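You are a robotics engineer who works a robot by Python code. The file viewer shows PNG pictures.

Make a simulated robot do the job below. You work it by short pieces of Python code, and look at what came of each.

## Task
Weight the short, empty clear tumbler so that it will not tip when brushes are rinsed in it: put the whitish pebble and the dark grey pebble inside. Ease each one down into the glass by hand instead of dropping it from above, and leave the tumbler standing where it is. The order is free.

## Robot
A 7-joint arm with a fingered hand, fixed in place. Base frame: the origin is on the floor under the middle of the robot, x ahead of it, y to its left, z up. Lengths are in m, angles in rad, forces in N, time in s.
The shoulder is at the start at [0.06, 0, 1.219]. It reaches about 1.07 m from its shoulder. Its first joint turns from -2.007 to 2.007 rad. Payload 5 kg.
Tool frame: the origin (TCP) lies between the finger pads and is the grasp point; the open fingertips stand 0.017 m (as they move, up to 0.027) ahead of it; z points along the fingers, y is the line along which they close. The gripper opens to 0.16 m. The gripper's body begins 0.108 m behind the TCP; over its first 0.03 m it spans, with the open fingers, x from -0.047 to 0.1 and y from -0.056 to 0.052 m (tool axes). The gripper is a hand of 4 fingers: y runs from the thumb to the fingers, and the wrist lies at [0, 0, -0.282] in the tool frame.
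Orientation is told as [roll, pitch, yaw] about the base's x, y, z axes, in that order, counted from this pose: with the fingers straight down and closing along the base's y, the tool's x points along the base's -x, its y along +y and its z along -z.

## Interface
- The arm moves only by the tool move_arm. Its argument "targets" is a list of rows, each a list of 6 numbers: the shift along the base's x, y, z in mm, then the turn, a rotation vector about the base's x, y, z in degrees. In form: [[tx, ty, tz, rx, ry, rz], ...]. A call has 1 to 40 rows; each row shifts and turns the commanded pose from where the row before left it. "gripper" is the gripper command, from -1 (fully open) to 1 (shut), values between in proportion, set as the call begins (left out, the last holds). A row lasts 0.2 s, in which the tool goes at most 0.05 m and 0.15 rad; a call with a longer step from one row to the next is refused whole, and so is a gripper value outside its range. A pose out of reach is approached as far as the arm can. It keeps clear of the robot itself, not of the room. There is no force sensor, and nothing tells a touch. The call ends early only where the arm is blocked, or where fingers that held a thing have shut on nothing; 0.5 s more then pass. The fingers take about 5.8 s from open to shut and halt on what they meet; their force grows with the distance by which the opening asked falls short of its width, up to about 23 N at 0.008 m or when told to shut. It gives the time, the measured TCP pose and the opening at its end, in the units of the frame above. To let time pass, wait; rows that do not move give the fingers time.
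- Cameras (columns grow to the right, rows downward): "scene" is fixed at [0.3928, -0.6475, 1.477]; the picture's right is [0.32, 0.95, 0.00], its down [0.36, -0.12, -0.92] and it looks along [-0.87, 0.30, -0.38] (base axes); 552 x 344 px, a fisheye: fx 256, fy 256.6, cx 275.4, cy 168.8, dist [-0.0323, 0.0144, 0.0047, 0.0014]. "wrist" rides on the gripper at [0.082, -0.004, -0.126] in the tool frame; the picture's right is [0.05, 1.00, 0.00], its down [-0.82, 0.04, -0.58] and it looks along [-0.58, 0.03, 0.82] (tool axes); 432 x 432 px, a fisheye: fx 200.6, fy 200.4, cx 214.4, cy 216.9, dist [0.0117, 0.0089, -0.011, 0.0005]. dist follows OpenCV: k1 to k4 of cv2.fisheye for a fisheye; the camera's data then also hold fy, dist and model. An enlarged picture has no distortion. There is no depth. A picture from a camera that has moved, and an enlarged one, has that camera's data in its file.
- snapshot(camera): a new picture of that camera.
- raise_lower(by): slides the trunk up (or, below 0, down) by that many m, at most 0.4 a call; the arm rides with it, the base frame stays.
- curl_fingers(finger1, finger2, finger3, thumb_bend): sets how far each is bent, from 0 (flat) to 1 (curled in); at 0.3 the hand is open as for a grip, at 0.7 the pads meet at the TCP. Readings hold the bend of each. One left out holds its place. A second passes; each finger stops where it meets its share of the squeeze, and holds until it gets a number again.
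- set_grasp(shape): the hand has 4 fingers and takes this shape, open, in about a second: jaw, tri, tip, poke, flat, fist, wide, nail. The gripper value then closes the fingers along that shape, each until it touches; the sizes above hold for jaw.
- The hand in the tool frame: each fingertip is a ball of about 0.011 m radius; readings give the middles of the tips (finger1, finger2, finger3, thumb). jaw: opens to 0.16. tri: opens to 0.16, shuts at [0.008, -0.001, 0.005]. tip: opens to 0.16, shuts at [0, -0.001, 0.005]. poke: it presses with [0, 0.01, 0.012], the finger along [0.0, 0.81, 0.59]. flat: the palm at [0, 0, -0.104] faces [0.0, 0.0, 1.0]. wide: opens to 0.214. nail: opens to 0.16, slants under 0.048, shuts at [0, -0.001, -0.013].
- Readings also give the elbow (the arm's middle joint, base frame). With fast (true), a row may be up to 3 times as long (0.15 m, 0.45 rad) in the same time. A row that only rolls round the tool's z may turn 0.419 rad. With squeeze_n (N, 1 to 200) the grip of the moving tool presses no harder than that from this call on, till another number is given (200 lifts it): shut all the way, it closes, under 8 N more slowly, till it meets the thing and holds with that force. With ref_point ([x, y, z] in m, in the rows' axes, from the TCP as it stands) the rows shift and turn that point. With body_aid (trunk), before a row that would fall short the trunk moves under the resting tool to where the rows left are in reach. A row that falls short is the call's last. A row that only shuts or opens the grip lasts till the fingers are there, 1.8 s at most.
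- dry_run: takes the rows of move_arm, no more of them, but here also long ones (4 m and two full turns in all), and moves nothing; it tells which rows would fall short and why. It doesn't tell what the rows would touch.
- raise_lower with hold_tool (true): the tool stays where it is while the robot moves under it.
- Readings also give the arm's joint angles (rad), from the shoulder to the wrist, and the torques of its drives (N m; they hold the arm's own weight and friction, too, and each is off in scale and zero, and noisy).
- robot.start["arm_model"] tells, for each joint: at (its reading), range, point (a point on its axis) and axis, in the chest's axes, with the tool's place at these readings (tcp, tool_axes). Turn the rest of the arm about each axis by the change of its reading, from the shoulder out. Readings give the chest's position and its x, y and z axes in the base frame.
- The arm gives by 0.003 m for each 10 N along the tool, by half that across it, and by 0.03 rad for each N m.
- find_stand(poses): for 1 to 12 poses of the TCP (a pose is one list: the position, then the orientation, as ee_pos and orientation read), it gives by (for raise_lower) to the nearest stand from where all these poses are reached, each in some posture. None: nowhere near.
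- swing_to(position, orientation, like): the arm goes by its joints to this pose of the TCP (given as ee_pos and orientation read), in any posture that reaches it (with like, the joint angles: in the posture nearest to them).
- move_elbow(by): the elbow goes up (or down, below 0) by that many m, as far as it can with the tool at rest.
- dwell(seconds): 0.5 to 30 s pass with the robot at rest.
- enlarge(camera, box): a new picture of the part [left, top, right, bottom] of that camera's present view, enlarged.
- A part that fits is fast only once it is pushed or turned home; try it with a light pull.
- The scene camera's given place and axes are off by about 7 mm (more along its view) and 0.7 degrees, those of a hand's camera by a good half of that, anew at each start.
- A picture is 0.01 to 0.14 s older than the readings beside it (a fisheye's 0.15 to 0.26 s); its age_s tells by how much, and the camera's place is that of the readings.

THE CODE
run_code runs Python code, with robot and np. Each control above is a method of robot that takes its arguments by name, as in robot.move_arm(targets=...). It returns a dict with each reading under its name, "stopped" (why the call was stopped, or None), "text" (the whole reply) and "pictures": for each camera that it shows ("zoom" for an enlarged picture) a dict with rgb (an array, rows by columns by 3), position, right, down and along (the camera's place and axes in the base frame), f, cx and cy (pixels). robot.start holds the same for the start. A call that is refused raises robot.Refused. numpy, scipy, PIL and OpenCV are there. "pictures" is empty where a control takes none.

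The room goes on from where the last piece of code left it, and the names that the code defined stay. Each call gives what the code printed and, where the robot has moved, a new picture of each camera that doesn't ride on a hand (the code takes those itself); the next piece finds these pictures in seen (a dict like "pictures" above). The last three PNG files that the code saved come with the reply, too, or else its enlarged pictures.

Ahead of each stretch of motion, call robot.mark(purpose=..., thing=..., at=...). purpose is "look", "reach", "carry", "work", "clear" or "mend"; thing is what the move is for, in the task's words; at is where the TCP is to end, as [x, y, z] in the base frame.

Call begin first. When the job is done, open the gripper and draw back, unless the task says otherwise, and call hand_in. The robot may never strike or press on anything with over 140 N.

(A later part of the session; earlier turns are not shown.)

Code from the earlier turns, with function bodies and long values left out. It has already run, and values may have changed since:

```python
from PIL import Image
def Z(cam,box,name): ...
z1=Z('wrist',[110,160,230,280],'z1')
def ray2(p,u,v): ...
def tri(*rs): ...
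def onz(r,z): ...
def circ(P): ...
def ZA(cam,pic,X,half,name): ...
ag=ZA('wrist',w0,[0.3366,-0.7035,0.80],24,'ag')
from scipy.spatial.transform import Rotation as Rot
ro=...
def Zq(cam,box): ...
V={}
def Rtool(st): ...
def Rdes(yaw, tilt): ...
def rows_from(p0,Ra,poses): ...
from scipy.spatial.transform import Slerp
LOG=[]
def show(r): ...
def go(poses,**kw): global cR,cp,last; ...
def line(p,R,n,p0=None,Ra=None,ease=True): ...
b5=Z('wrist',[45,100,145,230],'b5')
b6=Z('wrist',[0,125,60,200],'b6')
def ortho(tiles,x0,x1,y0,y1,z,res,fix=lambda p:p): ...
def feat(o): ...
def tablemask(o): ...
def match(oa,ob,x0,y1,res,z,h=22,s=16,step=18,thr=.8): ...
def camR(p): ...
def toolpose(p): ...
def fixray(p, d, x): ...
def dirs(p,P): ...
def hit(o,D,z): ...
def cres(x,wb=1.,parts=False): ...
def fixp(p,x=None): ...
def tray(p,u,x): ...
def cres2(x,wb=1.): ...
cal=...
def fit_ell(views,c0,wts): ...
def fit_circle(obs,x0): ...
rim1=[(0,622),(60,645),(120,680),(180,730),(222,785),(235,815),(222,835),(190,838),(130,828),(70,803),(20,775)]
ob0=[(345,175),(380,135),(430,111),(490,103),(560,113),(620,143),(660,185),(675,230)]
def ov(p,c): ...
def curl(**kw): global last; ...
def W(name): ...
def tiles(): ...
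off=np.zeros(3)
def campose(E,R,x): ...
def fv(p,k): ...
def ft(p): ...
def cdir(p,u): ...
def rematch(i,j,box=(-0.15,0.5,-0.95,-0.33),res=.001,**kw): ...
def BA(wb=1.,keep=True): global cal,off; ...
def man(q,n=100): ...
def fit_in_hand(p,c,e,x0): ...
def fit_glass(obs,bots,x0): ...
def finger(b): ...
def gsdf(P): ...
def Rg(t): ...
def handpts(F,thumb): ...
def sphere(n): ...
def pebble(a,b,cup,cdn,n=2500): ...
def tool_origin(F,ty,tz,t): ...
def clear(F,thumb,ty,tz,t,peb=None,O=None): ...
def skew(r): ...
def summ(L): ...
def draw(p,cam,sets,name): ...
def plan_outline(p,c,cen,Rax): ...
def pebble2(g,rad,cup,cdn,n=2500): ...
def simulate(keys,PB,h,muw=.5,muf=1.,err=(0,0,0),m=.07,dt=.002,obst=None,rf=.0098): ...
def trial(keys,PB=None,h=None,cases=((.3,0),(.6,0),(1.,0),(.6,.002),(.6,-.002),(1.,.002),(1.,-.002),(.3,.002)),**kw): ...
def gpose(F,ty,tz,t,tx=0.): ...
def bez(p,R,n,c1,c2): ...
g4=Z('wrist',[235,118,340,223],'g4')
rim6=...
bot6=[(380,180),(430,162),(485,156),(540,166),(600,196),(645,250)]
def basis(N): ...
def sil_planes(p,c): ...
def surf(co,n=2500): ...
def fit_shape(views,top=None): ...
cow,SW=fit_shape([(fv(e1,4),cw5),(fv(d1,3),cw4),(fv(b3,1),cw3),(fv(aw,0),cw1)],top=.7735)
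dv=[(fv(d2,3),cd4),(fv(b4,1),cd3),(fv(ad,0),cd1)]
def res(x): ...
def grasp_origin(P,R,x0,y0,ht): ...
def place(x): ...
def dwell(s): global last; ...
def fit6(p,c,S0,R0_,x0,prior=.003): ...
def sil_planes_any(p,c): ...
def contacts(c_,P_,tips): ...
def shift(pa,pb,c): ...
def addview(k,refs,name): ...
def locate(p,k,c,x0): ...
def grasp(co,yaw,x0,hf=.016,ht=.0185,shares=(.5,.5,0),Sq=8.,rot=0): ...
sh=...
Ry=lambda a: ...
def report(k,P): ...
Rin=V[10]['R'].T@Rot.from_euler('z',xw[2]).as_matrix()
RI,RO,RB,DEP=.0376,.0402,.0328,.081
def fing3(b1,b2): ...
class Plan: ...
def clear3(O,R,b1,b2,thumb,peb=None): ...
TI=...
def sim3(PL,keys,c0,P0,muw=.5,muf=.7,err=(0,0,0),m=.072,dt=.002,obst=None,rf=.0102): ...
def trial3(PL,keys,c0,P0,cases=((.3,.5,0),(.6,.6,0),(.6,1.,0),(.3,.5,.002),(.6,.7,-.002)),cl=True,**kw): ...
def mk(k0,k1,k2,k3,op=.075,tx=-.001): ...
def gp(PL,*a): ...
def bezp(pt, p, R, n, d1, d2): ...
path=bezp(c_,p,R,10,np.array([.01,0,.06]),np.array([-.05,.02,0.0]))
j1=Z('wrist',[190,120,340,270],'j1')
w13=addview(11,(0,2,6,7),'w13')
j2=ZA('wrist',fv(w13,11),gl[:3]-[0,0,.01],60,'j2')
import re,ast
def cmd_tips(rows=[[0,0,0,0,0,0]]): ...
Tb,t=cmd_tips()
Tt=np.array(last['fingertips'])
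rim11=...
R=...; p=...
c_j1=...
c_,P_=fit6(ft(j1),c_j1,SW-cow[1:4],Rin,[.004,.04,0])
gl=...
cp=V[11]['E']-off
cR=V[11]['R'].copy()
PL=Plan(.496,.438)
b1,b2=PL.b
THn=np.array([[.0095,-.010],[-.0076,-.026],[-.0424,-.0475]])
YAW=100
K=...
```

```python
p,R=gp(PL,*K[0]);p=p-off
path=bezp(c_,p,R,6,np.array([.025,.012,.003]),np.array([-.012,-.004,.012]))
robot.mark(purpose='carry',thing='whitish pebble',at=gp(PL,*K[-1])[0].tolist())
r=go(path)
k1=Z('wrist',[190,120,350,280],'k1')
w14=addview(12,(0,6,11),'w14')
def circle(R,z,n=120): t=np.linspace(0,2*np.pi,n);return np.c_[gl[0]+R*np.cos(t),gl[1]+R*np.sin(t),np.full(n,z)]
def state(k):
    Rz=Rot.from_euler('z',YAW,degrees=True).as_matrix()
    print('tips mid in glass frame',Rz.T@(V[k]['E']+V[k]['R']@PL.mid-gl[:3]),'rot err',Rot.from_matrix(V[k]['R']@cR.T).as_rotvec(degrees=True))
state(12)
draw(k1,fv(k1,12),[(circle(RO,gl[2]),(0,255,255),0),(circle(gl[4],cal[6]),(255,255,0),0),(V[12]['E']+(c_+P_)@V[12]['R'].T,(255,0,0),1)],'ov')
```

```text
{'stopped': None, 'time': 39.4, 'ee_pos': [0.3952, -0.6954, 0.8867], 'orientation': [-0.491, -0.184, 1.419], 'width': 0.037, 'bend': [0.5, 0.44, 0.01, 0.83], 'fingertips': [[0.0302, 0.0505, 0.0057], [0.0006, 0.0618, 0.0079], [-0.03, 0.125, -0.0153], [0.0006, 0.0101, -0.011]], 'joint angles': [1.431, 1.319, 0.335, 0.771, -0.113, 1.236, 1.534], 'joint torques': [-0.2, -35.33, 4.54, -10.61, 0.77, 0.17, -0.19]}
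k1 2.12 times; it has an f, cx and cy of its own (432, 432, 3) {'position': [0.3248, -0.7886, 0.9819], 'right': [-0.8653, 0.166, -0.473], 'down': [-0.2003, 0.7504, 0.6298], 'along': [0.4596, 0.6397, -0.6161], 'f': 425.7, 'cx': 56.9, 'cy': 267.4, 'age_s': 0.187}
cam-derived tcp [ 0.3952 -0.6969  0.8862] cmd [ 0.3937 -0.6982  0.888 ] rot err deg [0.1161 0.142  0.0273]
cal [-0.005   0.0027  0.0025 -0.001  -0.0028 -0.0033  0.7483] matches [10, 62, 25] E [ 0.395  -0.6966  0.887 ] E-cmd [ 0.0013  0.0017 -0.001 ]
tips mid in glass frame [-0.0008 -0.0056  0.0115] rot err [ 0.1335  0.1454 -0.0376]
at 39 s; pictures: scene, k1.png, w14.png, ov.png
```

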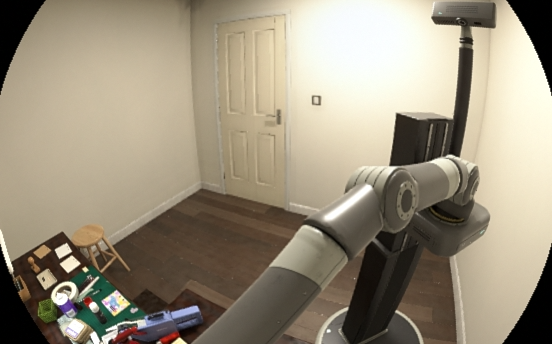

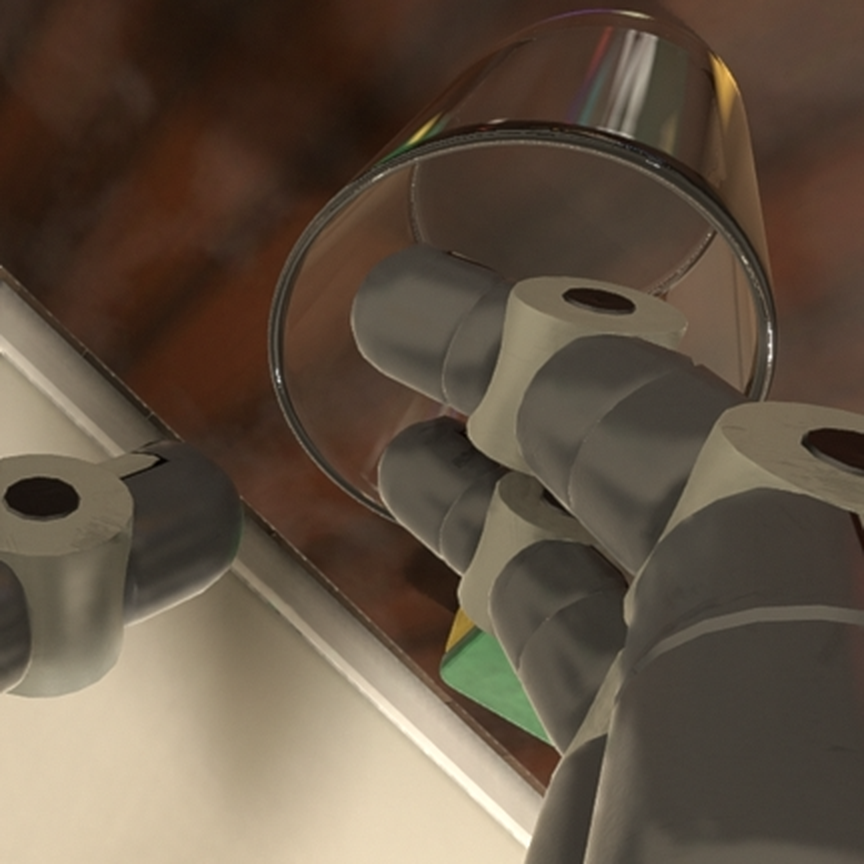

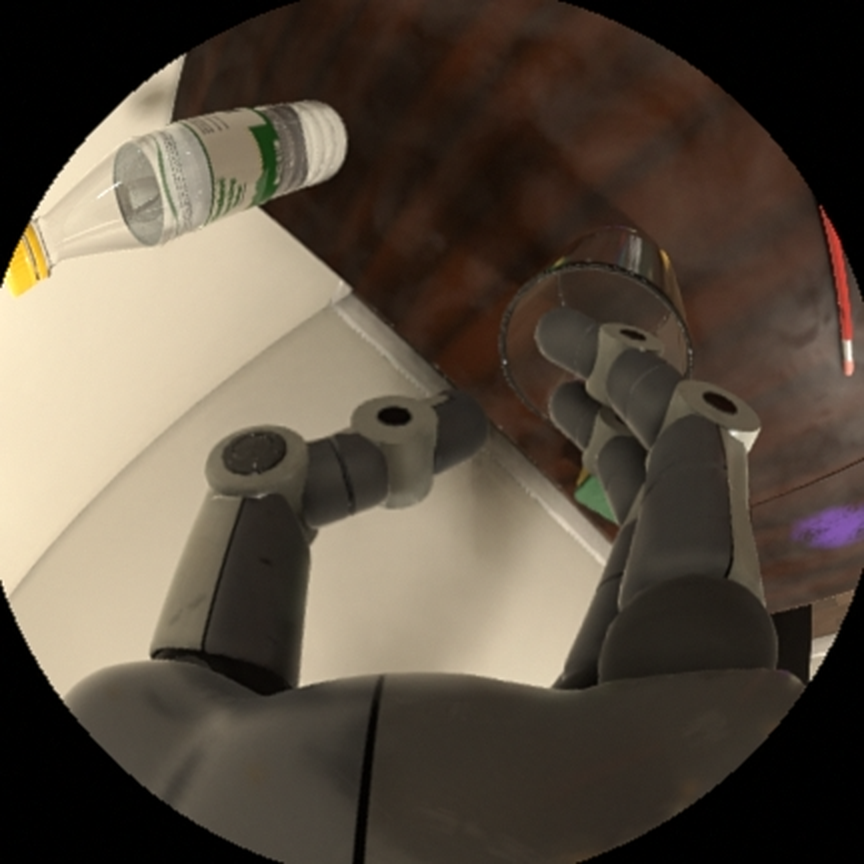

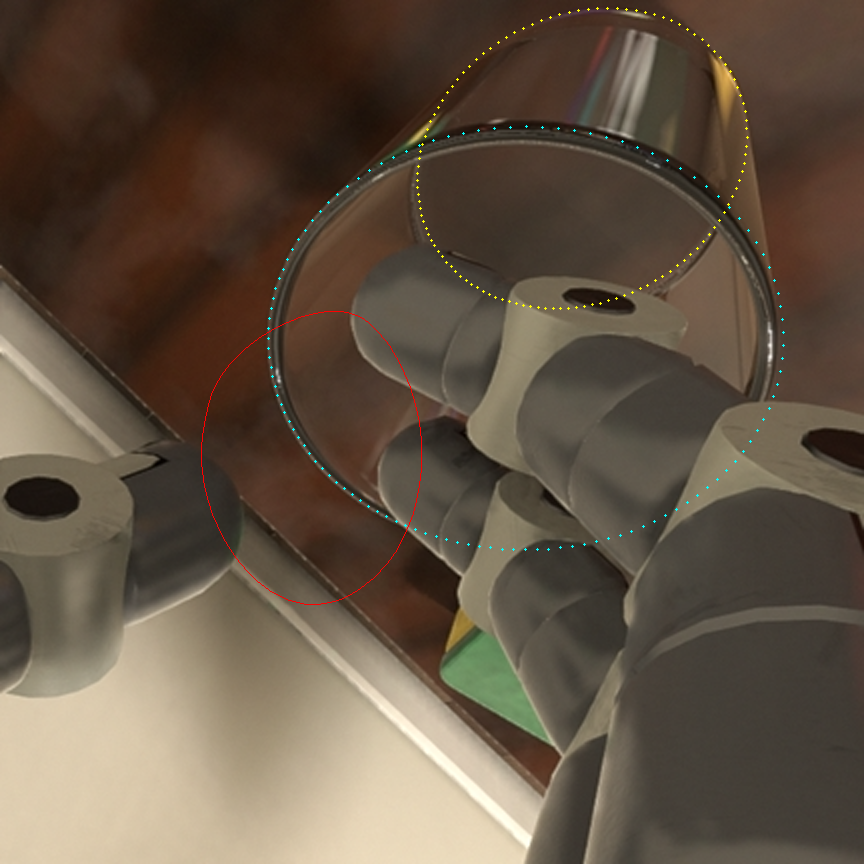

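```python
m1=Z('wrist',[270,20,432,260],'m1')
m2=Z('scene',[0,220,200,344],'m2')
m3=Z('scene',[100,280,400,344],'m3')
for r in LOG[-9:]: print(r['time'],r['width'],r['bend'],r['fingertips'][0][1:],r['fingertips'][1][1:],r['fingertips'][3][1:])
print(last['text'][330:])
```

```text
m1 0.85 times; it has an f, cx and cy of its own (432, 432, 3) {'position': [0.3248, -0.7886, 0.9819], 'right': [-0.8653, 0.166, -0.473], 'down': [-0.2003, 0.7504, 0.6298], 'along': [0.4596, 0.6397, -0.6161], 'f': 171.3, 'cx': 64.6, 'cy': 367.0, 'age_s': 0.187}
m2 1.11 times; it has an f, cx and cy of its own (552, 552, 3) {'position': [0.3928, -0.6475, 1.477], 'right': [0.3248, 0.9458, 0.0], 'down': [0.3604, -0.1237, -0.9246], 'along': [-0.8745, 0.3003, -0.381], 'f': 285.3, 'cx': 611.6, 'cy': -59.9, 'age_s': 0.191}
m3 1.26 times; it has an f, cx and cy of its own (552, 552, 3) {'position': [0.3928, -0.6475, 1.477], 'right': [0.3248, 0.9458, 0.0], 'down': [0.3604, -0.1237, -0.9246], 'along': [-0.8745, 0.3003, -0.381], 'f': 321.9, 'cx': 339.2, 'cy': 31.6, 'age_s': 0.191}
27.4 0.043 [0.48, 0.49, 0.01, 0.8] [0.0541, 0.007] [0.0523, 0.0068] [0.0072, -0.0062]
28.7 0.0519 [0.41, 0.42, 0.01, 0.83] [0.0691, 0.006] [0.0667, 0.0062] [0.0105, -0.0118]
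30.4 0.0535 [0.4, 0.36, 0.01, 0.83] [0.0701, 0.0059] [0.0779, 0.0072] [0.0121, -0.0112]
31.7 0.0416 [0.47, 0.43, 0.01, 0.83] [0.0557, 0.0078] [0.065, 0.0077] [0.0109, -0.0101]
32.4 0.0395 [0.49, 0.43, 0.01, 0.84] [0.0536, 0.007] [0.0646, 0.0079] [0.0109, -0.0101]
33.9 0.0376 [0.49, 0.43, 0.01, 0.83] [0.0534, 0.0052] [0.0646, 0.0079] [0.013, -0.0109]
34.9 0.0375 [0.49, 0.43, 0.01, 0.83] [0.0534, 0.0052] [0.0656, 0.0075] [0.013, -0.0109]
37.7 0.0388 [0.5, 0.44, 0.01, 0.81] [0.0514, 0.006] [0.0629, 0.0078] [0.0087, -0.0098]
39.4 0.037 [0.5, 0.44, 0.01, 0.83] [0.0505, 0.0057] [0.0618, 0.0079] [0.0101, -0.011]
ques: [-0.2, -35.33, 4.54, -10.61, 0.77, 0.17, -0.19]
elbow: [0.127, -0.3782, 1.2805]
joints allow a turn about the tool's z of: [1.745, -4.712]
trunk travel left (down, up): [-0.828, 0.162]
chest position: [0.0002, -0.0005, 1.22]
chest axes: [[1.0, 0.0, 0.0002], [0.0, 1.0, 0.0002], [-0.0002, -0.0002, 1.0]]
at 39 s; pictures: m1.png, m2.png, m3.png
```

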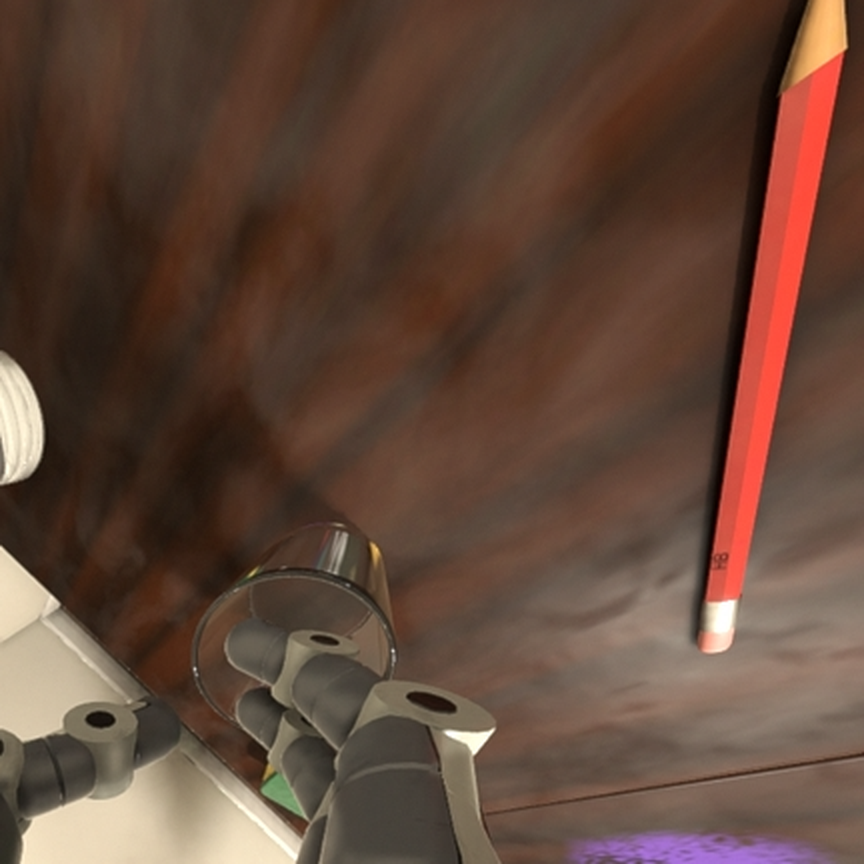

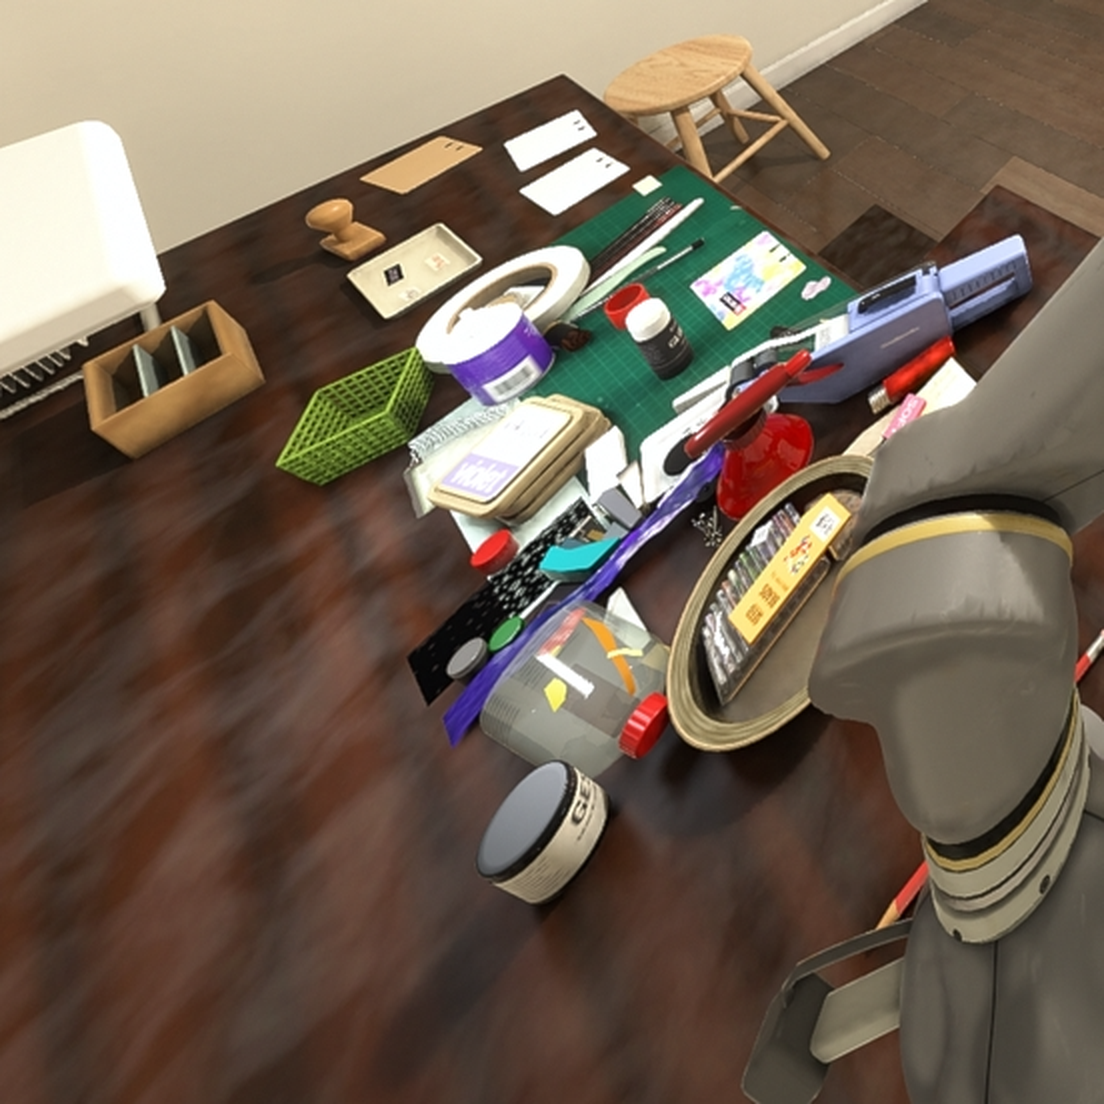

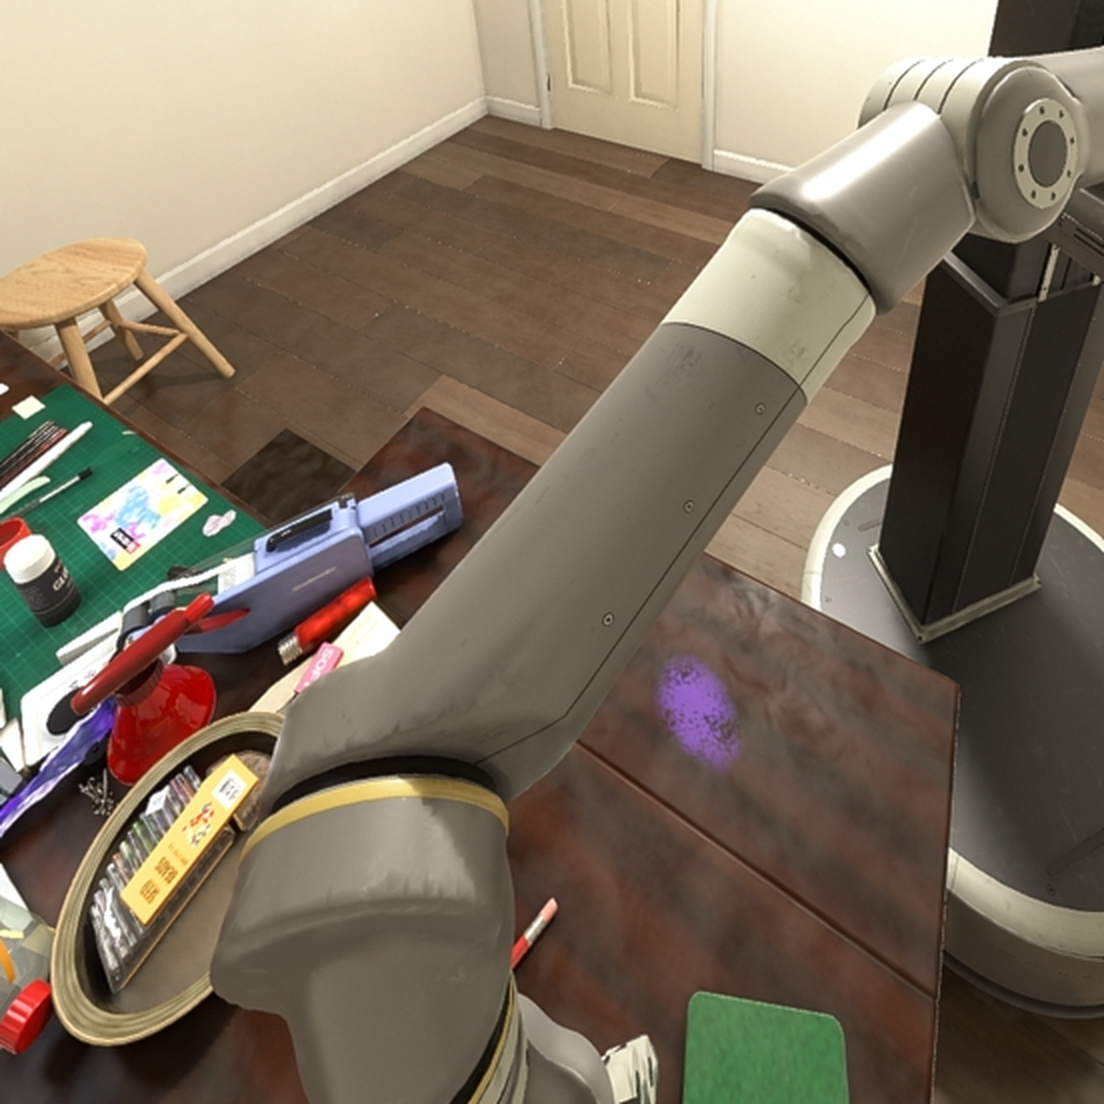

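```python
o=ortho([w14]+V[12]['tiles']+[m1,k1],0.0,0.65,-1.0,-0.4,cal[6],.001,lambda p:fv(p,12))
def shp(p): q=dict(p);q['position']=p['position']+sh;return q
o2=ortho([m3,m2],0.0,0.65,-1.0,-0.4,cal[6],.001,shp)
Image.fromarray(np.hstack([o,o2])).save('o.png')
m4=Z('wrist',[275,105,360,210],'m4')
m5=Z('wrist',[140,200,320,345],'m5')
```

```text
m4 2.90 times; it has an f, cx and cy of its own (432, 432, 3) {'position': [0.3248, -0.7886, 0.9819], 'right': [-0.8653, 0.166, -0.473], 'down': [-0.2003, 0.7504, 0.6298], 'along': [0.4596, 0.6397, -0.6161], 'f': 581.0, 'cx': -169.1, 'cy': 452.6, 'age_s': 0.187}
m5 1.90 times; it has an f, cx and cy of its own (432, 432, 3) {'position': [0.3248, -0.7886, 0.9819], 'right': [-0.8653, 0.166, -0.473], 'down': [-0.2003, 0.7504, 0.6298], 'along': [0.4596, 0.6397, -0.6161], 'f': 380.4, 'cx': 172.0, 'cy': 75.8, 'age_s': 0.187}
at 39 s; pictures: o.png, m4.png, m5.png
```

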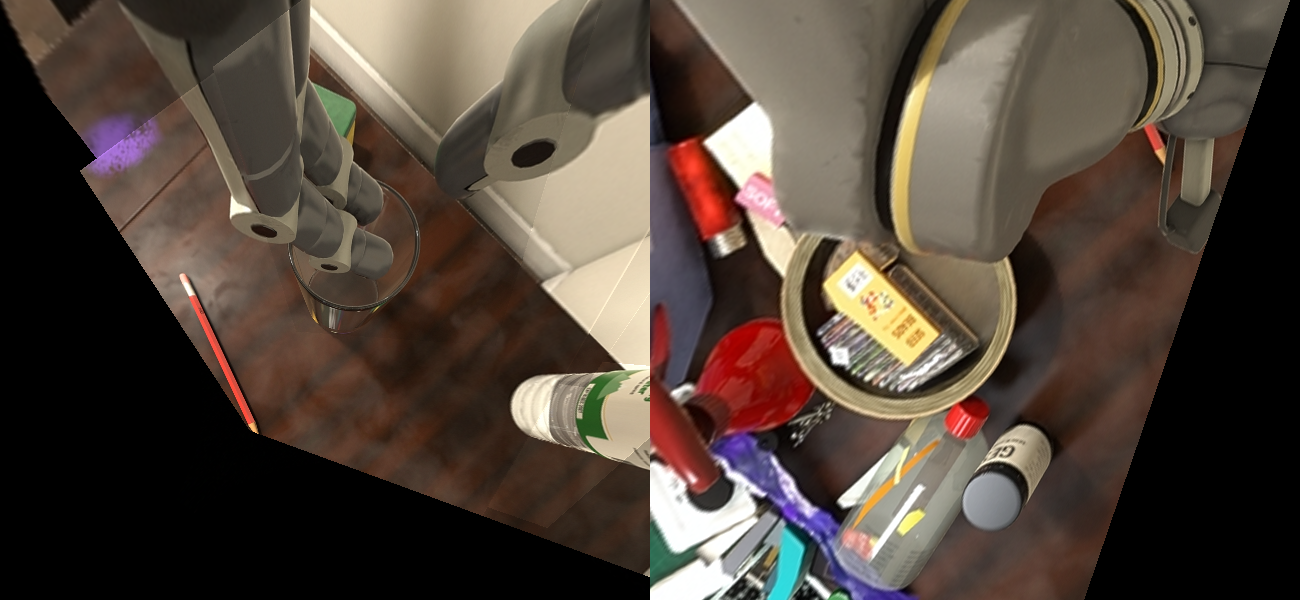

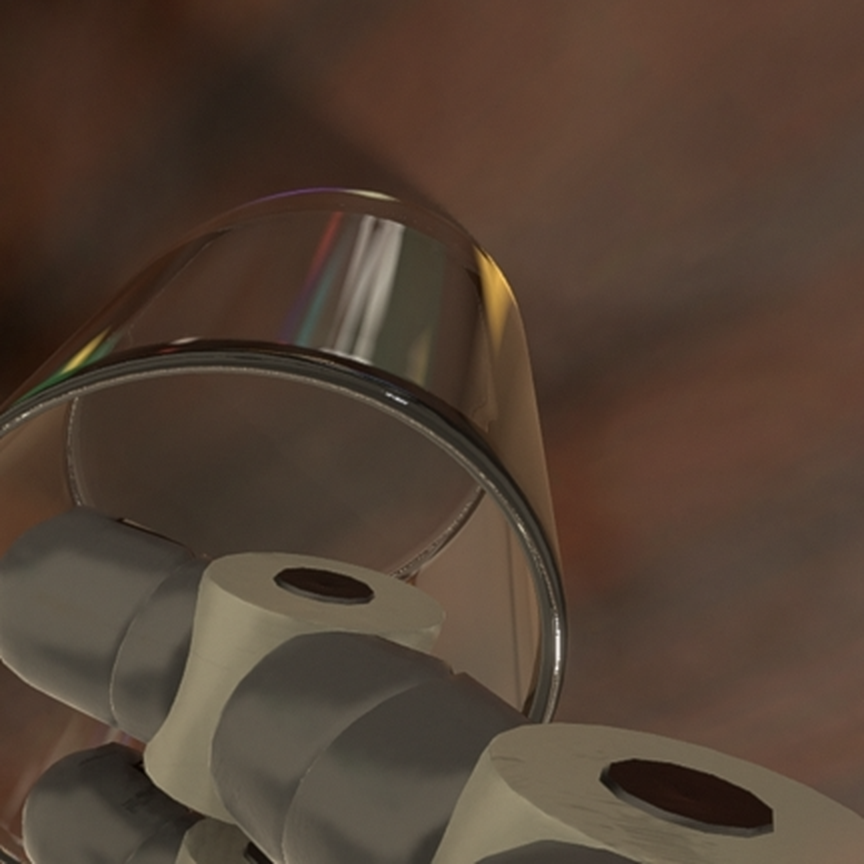

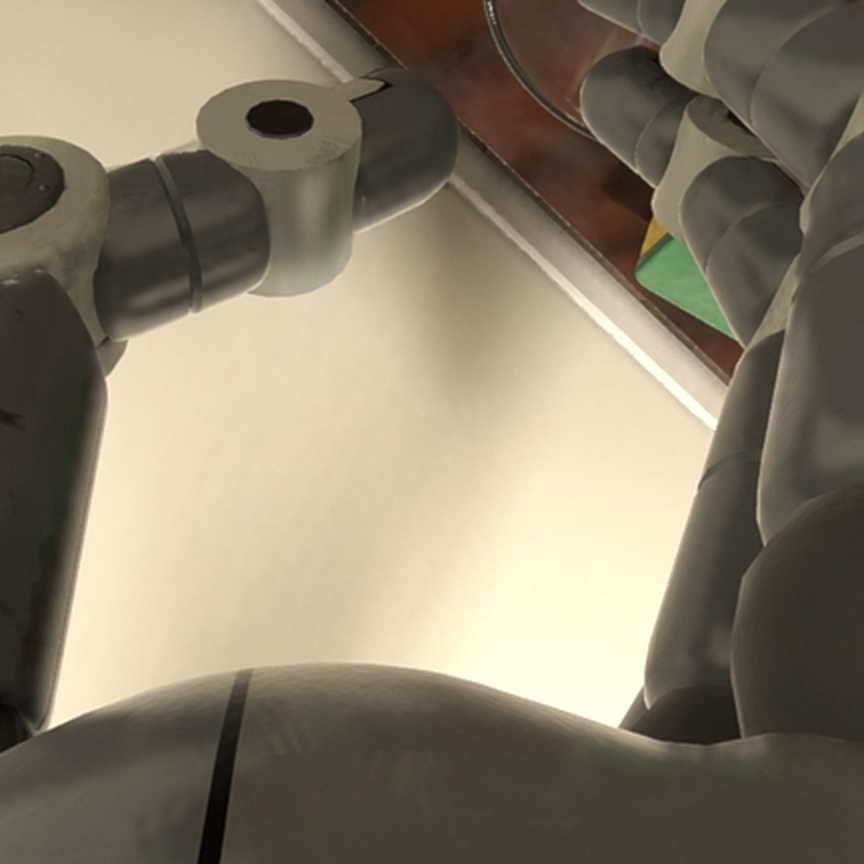

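```python
robot.mark(purpose='mend',thing='whitish pebble',at=[0.27,-0.66,0.93])
r=go(bezp(PL.mid,[0.27,-0.66,0.93],Rdes(100,0),8,np.array([-.01,0,.045]),np.array([.03,0,0])))
w15=addview(13,(0,2,11),'w15')
n1=Z('wrist',[60,40,330,260],'n1')
```

```text
{'stopped': None, 'time': 41.5, 'ee_pos': [0.2709, -0.6582, 0.9302], 'orientation': [-0.003, -0.002, 1.745], 'width': 0.0368, 'bend': [0.5, 0.44, 0.01, 0.83], 'fingertips': [[0.0302, 0.0505, 0.0057], [0.0006, 0.0618, 0.0079], [-0.03, 0.125, -0.0153], [0.0006, 0.0101, -0.011]], 'joint angles': [1.332, 0.991, 0.124, 1.178, -0.433, 1.15, 1.459], 'joint torques': [-0.35, -32.43, 1.76, -11.76, -0.17, 0.16, -0.25]}
cam-derived tcp [ 0.2729 -0.6586  0.9291] cmd [ 0.27 -0.66  0.93] rot err deg [ 0.1239 -0.2232 -0.0629]
cal [-0.005   0.0028  0.0024 -0.0011 -0.0027 -0.0029  0.7485] matches [73, 61, 48] E [ 0.2723 -0.6588  0.9298] E-cmd [ 0.0023  0.0012 -0.0002]
n1 0.70 times; it has an f, cx and cy of its own (432, 432, 3) {'position': [0.2901, -0.739, 1.0546], 'right': [-0.975, -0.2222, -0.005], 'down': [-0.184, 0.7946, 0.5786], 'along': [-0.1246, 0.5652, -0.8156], 'f': 140.1, 'cx': 300.2, 'cy': 300.2, 'age_s': 0.17}
at 41 s; pictures: scene, w15.png, n1.png
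```

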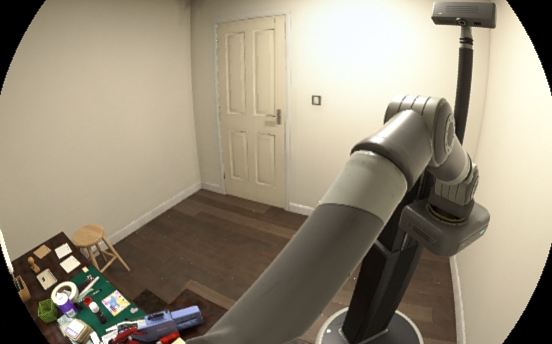

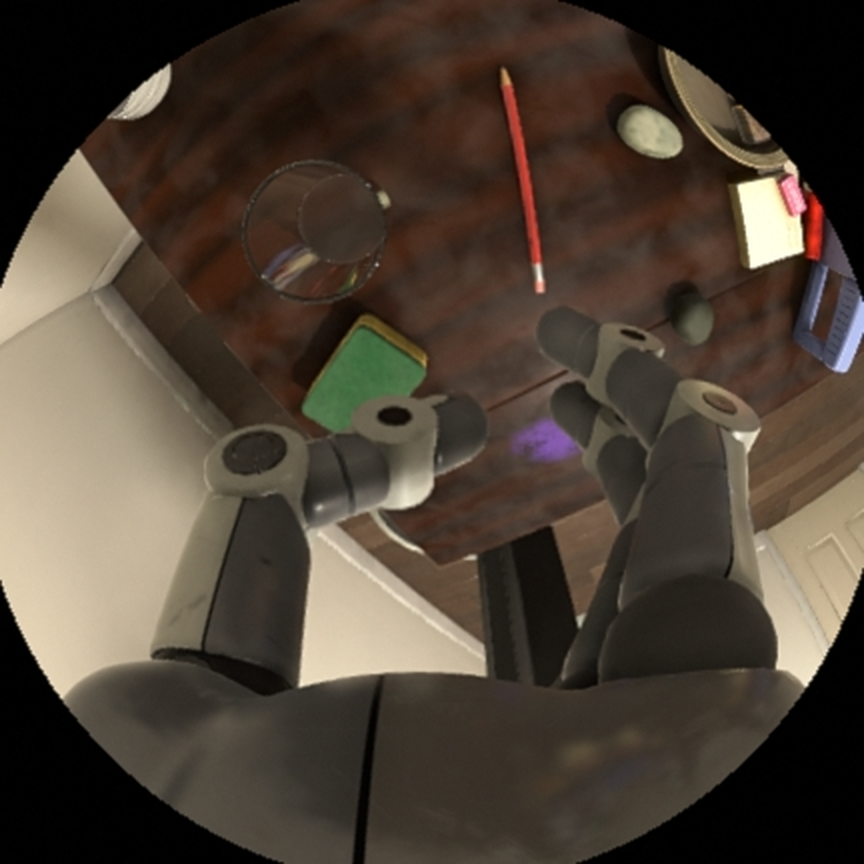

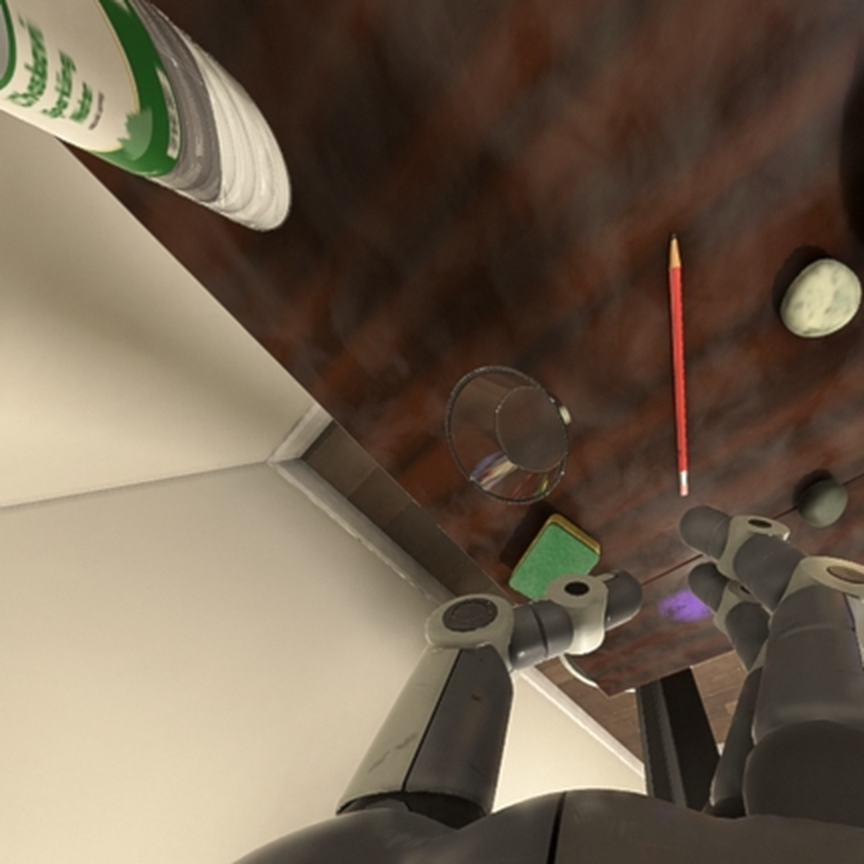

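```python
n2=Z('wrist',[300,40,350,90],'n2')
n3=Z('wrist',[112,70,204,162],'n3')
V[13]['tiles']+=[Zq('wrist',[290,10,420,140]),n2,n3]
o=ortho(V[13]['tiles'],-0.1,0.45,-1.0,-0.55,cal[6],.001,lambda p:fv(p,13));oo=ortho(V[0]['tiles'],-0.1,0.45,-1.0,-0.55,cal[6],.001,lambda p:fv(p,0))
Image.fromarray(np.hstack([o,oo])).save('o.png')
print(onz(ray2(fv(w15,13),650,131),cal[6]+.013))
```

```text
n2 2.75 times; it has an f, cx and cy of its own (432, 432, 3) {'position': [0.2901, -0.739, 1.0546], 'right': [-0.975, -0.2222, -0.005], 'down': [-0.184, 0.7946, 0.5786], 'along': [-0.1246, 0.5652, -0.8156], 'f': 551.2, 'cx': -261.1, 'cy': 864.5, 'age_s': 0.17}
n3 2.98 times; it has an f, cx and cy of its own (432, 432, 3) {'position': [0.2901, -0.739, 1.0546], 'right': [-0.975, -0.2222, -0.005], 'down': [-0.184, 0.7946, 0.5786], 'along': [-0.1246, 0.5652, -0.8156], 'f': 598.4, 'cx': 440.6, 'cy': 599.9, 'age_s': 0.17}
[ 0.1461 -0.8285  0.7615]
at 41 s; pictures: n2.png, n3.png, o.png
```

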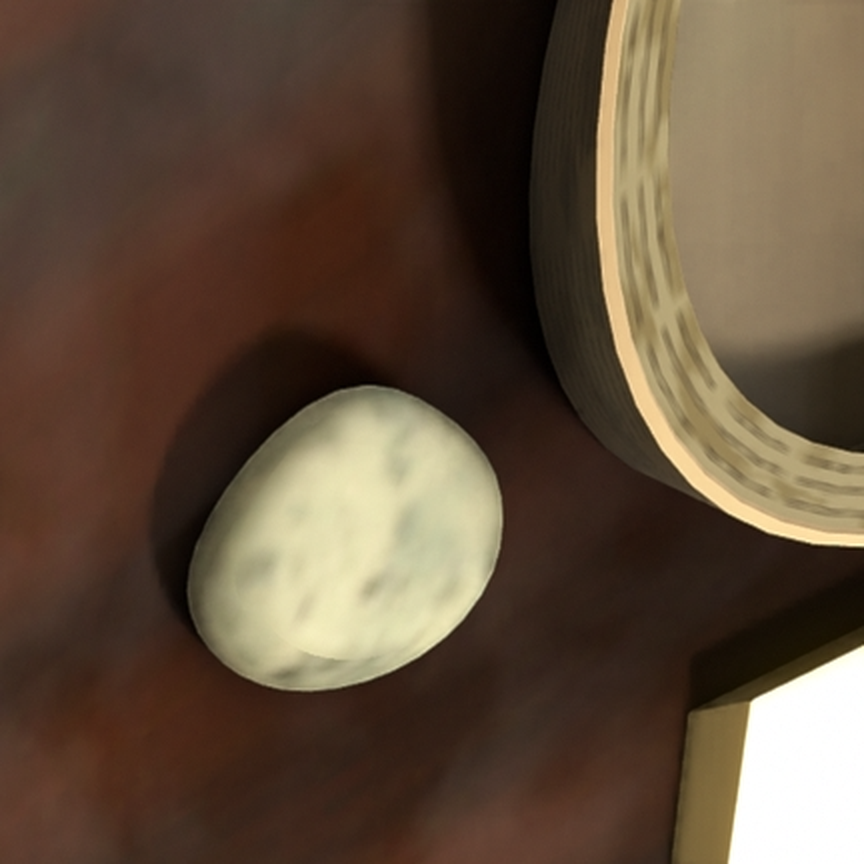

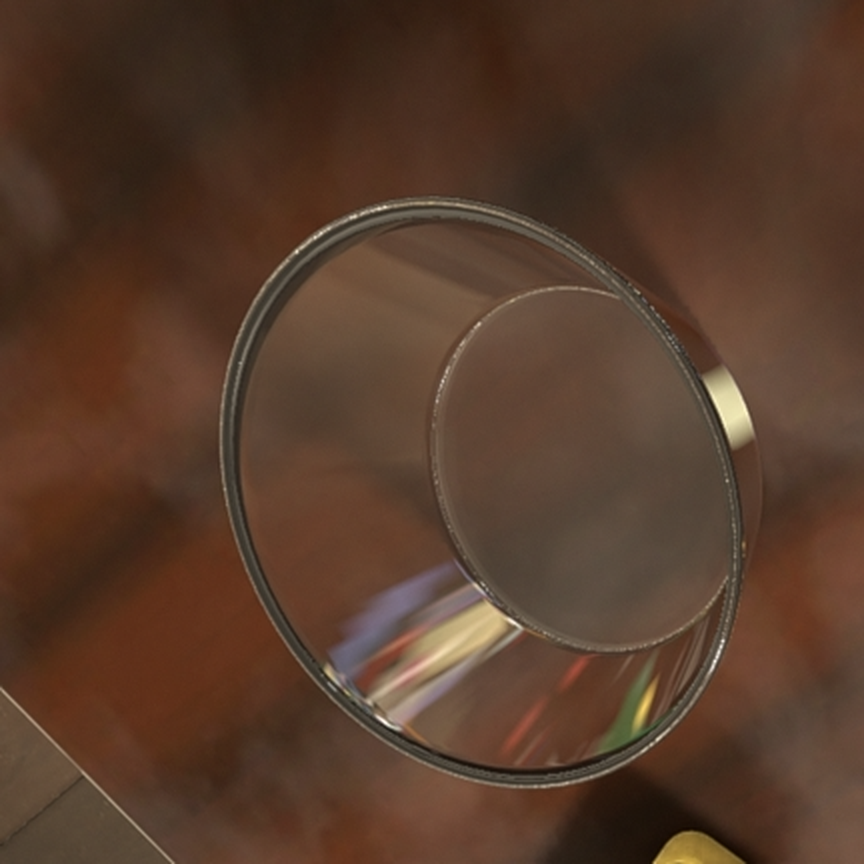

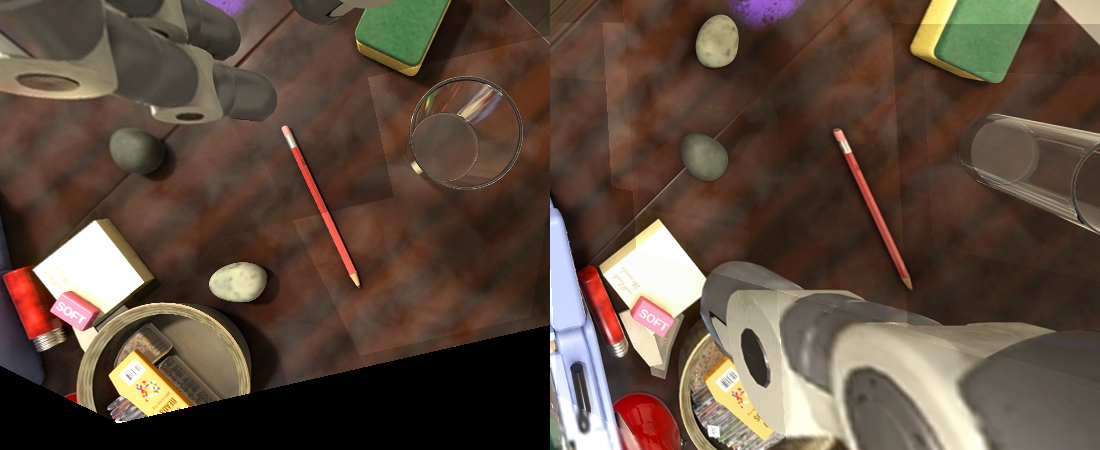

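```python
rim13=[(219,440),(228,360),(258,290),(310,236),(375,204),(440,196),(510,208),(580,243),(650,303),(705,390),(738,490),(742,580),(725,660),(680,730),(610,775),(535,788),(460,778),(390,745),(320,688),(262,605),(230,520)]
print(circ([onz(ray2(fv(n3,13),*q),gl[2]) for q in rim13]),gl)
cod,SD=fit_shape([(fv(p,k),c) for (p,c),k in zip(dv,(3,1,0,4,5))]);Pd=cod[1:4].copy()
Rd=Rdes(100,0);Ed=Pd-Rd@np.array([.007,.002,0]);Ed[2]=cal[6]+.0213
path=bezp(np.zeros(3),Ed-off+[0,0,.035],Rd,11,np.array([-.09,-.015,0]),np.array([0,0,.07]))
t=robot.dry_run(targets=rows_from(cp,cR,path+[(Ed,Rd)]))['text'];print(t)
assert t.startswith('every')
robot.mark(purpose='reach',thing='dark grey pebble',at=Ed.tolist())
r=go(path,gripper=0.33,squeeze_n=12);print(r['text'][:140])
w16=addview(14,(0,2,5,13),'w16')
q1=Z('wrist',[140,100,300,260],'q1')
```

```text
(array([ 0.3412, -0.6983]), np.float64(0.0399), np.float64(0.0002)) [ 0.3413 -0.6984  0.8407  0.0403  0.0348]
rms 0.00022 centre [ 0.0462 -0.701   0.7632] height 0.0322
every row is in reach
fingertips at the last pose, as now bent (base frame): [[0.004, -0.73, 0.764], [-0.013, -0.703, 0.762], [-0.08, -0.684, 0.785], [0.038, -0.694, 0.781]]
{'stopped': None, 'time': 44.1, 'ee_pos': [0.0487, -0.6945, 0.8053], 'orientation': [-0.003, -0.004, 1.745], 'width': 0.0536, 'bend': [0.57, 0.57, 0.01, 0.57], 'fingertips': [[0.0297, 0.0369, 0.0058], [0.0003, 0.0373, 0.0056], [-0.03, 0.125, -0.0153], [0.0005, -0.0393, 0.0041]], 'joint angles': [1.655, 1.211, 0.124, 1.094, -0.414, 0.991, 1.194], 'joint torques': [0.63, -34.35, 1.4, -10.19, 0.1, -0.07, -0.01]}
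time: 44.1
ee_pos: [0.0487, -0.6945, 0.8053]
orientation: [-0.003, -0.004, 1.745]
width: 0.0536
shape: tri
bend: [0.57, 0.57, 0.01, 0.57]
fi
cam-derived tcp [ 0.0482 -0.6935  0.8043] cmd [ 0.0457 -0.6953  0.8053] rot err deg [ 0.2798 -0.1764 -0.0567]
cal [-0.005   0.0028  0.0024 -0.001  -0.0027 -0.0027  0.7486] matches [48, 26, 25, 19] E [ 0.0478 -0.6944  0.8044] E-cmd [ 0.0022  0.001  -0.0008]
q1 2.25 times; it has an f, cx and cy of its own (432, 432, 3) {'position': [0.0655, -0.7743, 0.9296], 'right': [-0.975, -0.2223, -0.0048], 'down': [-0.1836, 0.7929, 0.5809], 'along': [-0.1253, 0.5673, -0.8139], 'f': 451.9, 'cx': 198.8, 'cy': 322.5, 'age_s': 0.17}
at 44 s; pictures: scene, w16.png, q1.png
```

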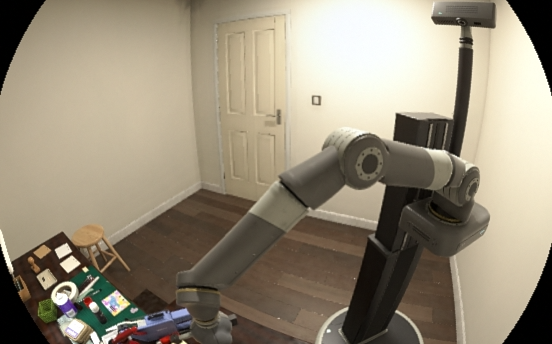

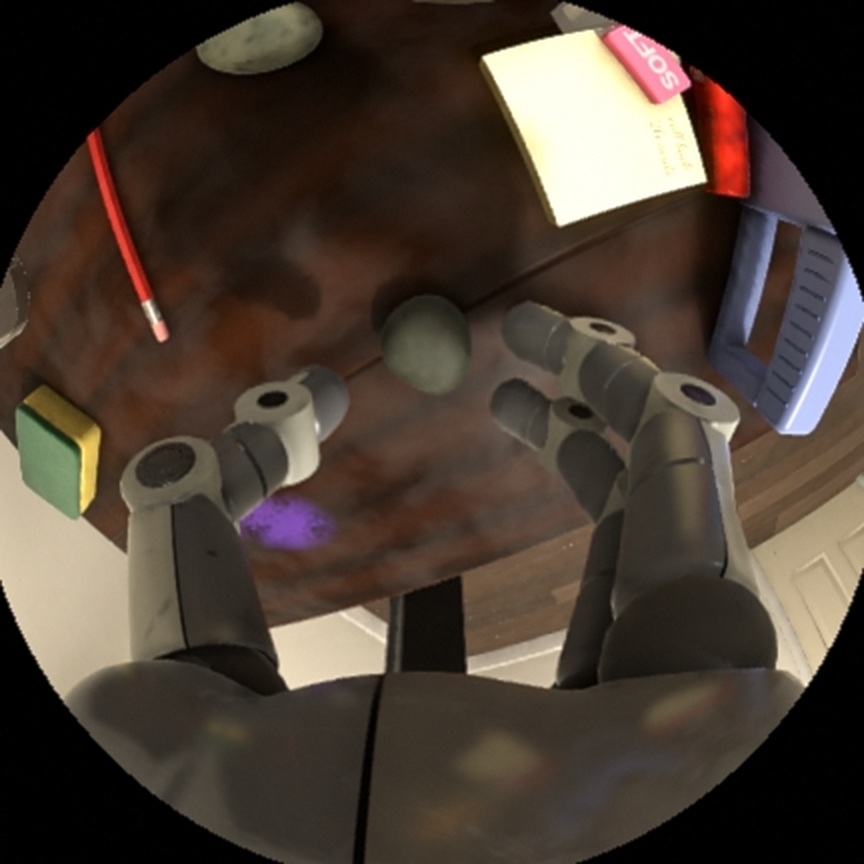

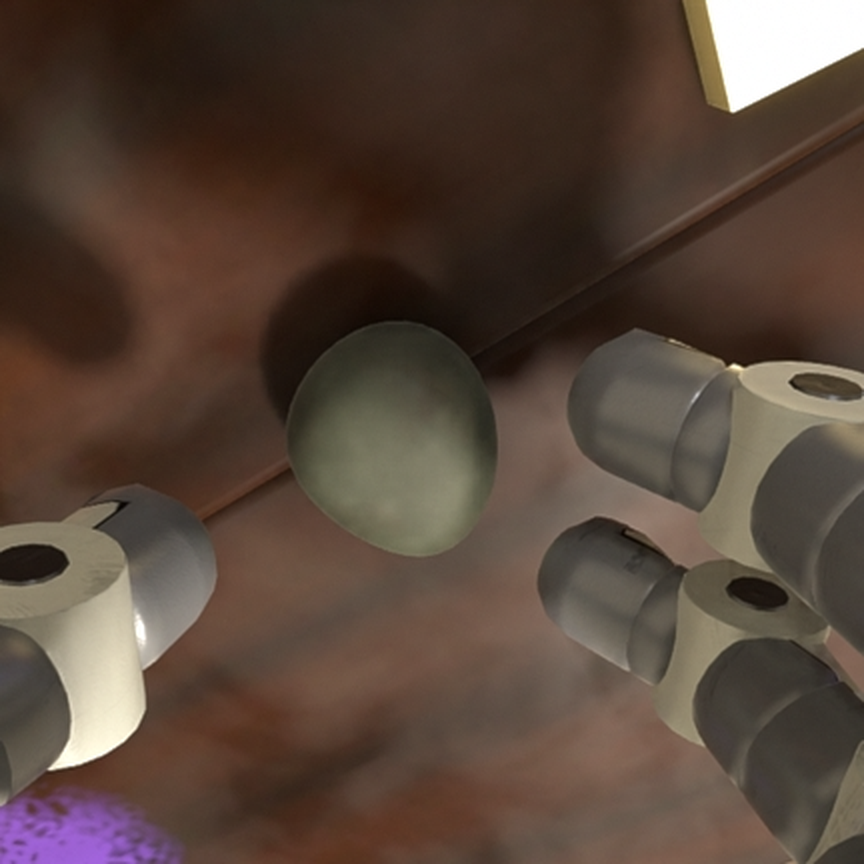

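```python
q2=Zq('wrist',[95,0,170,45])
cd7=man([(400,321),(440,332),(472,362),(492,405),(497,450),(490,495),(468,535),(425,556),(375,549),(330,520),(299,482),(287,435),(295,392),(320,356),(360,329)])
cod,SD=fit_shape([(fv(p,k),c) for (p,c),k in zip(dv,(3,1,0,4,5))]+[(fv(q1,14),cd7)]*2);Pd=cod[1:4].copy()
print([(x0,)+grasp(cod,100,x0,hf=.0153,ht=.0178,Sq=12)+(grasp(cod,100,x0,hf=.0153,ht=.0178,Sq=12,shares=(0,1,0))[0],) for x0 in(.004,.006,.008)])
Rtrue=V[14]['R'];Ed=Pd-Rtrue@np.array([.0065,.001,.006]);Ed[2]=cal[6]+.0213
r=go(line(cp+Ed-V[14]['E'],cR,4))
w17=addview(15,(0,5,14),'w17');A=Rdes(100,0);report(15,Pd)
q3=Z('wrist',[140,115,300,275],'q3')
```

```text
rms 0.00024 centre [ 0.0464 -0.7011  0.7637] height 0.0344
[(0.004, 0.29, [15.0, 28.0, -30.0], 0.33), (0.006, 0.25, [17.0, 28.0, -30.0], 0.4), (0.008, 0.24, [19.0, 27.0, -29.0], 0.49)]
{'stopped': None, 'time': 45.3, 'ee_pos': [0.0479, -0.6952, 0.77], 'orientation': [-0.003, -0.004, 1.745], 'width': 0.0536, 'bend': [0.57, 0.57, 0.01, 0.57], 'fingertips': [[0.0297, 0.0369, 0.0058], [0.0003, 0.0373, 0.0056], [-0.03, 0.125, -0.0153], [0.0005, -0.0393, 0.0041]], 'joint angles': [1.649, 1.285, 0.113, 1.044, -0.401, 0.963, 1.196], 'joint torques': [1.3, -33.96, 1.24, -10.19, 0.11, -0.04, -0.12]}
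cam-derived tcp [ 0.0474 -0.6941  0.7691] cmd [ 0.0441 -0.6955  0.7707] rot err deg [ 0.2943 -0.1454 -0.1092]
cal [-0.005   0.0029  0.0024 -0.001  -0.0028 -0.0026  0.7485] matches [20, 2, 56] E [ 0.047  -0.6946  0.77  ] E-cmd [ 0.0029  0.0009 -0.0007]
[ 0.0233  0.0352 -0.0002] height 0.0154
[-0.0061  0.0356 -0.0006] height 0.0158
[-0.0364  0.1233 -0.0214] height 0.0366
[-0.0057 -0.041  -0.0023] height 0.0175
q3 2.33 times; it has an f, cx and cy of its own (432, 432, 3) {'position': [0.0647, -0.7749, 0.8943], 'right': [-0.9752, -0.2214, -0.0043], 'down': [-0.1826, 0.793, 0.5813], 'along': [-0.1252, 0.5676, -0.8137], 'f': 466.8, 'cx': 198.9, 'cy': 280.5, 'age_s': 0.187}
at 45 s; pictures: scene, w17.png, q3.png
```

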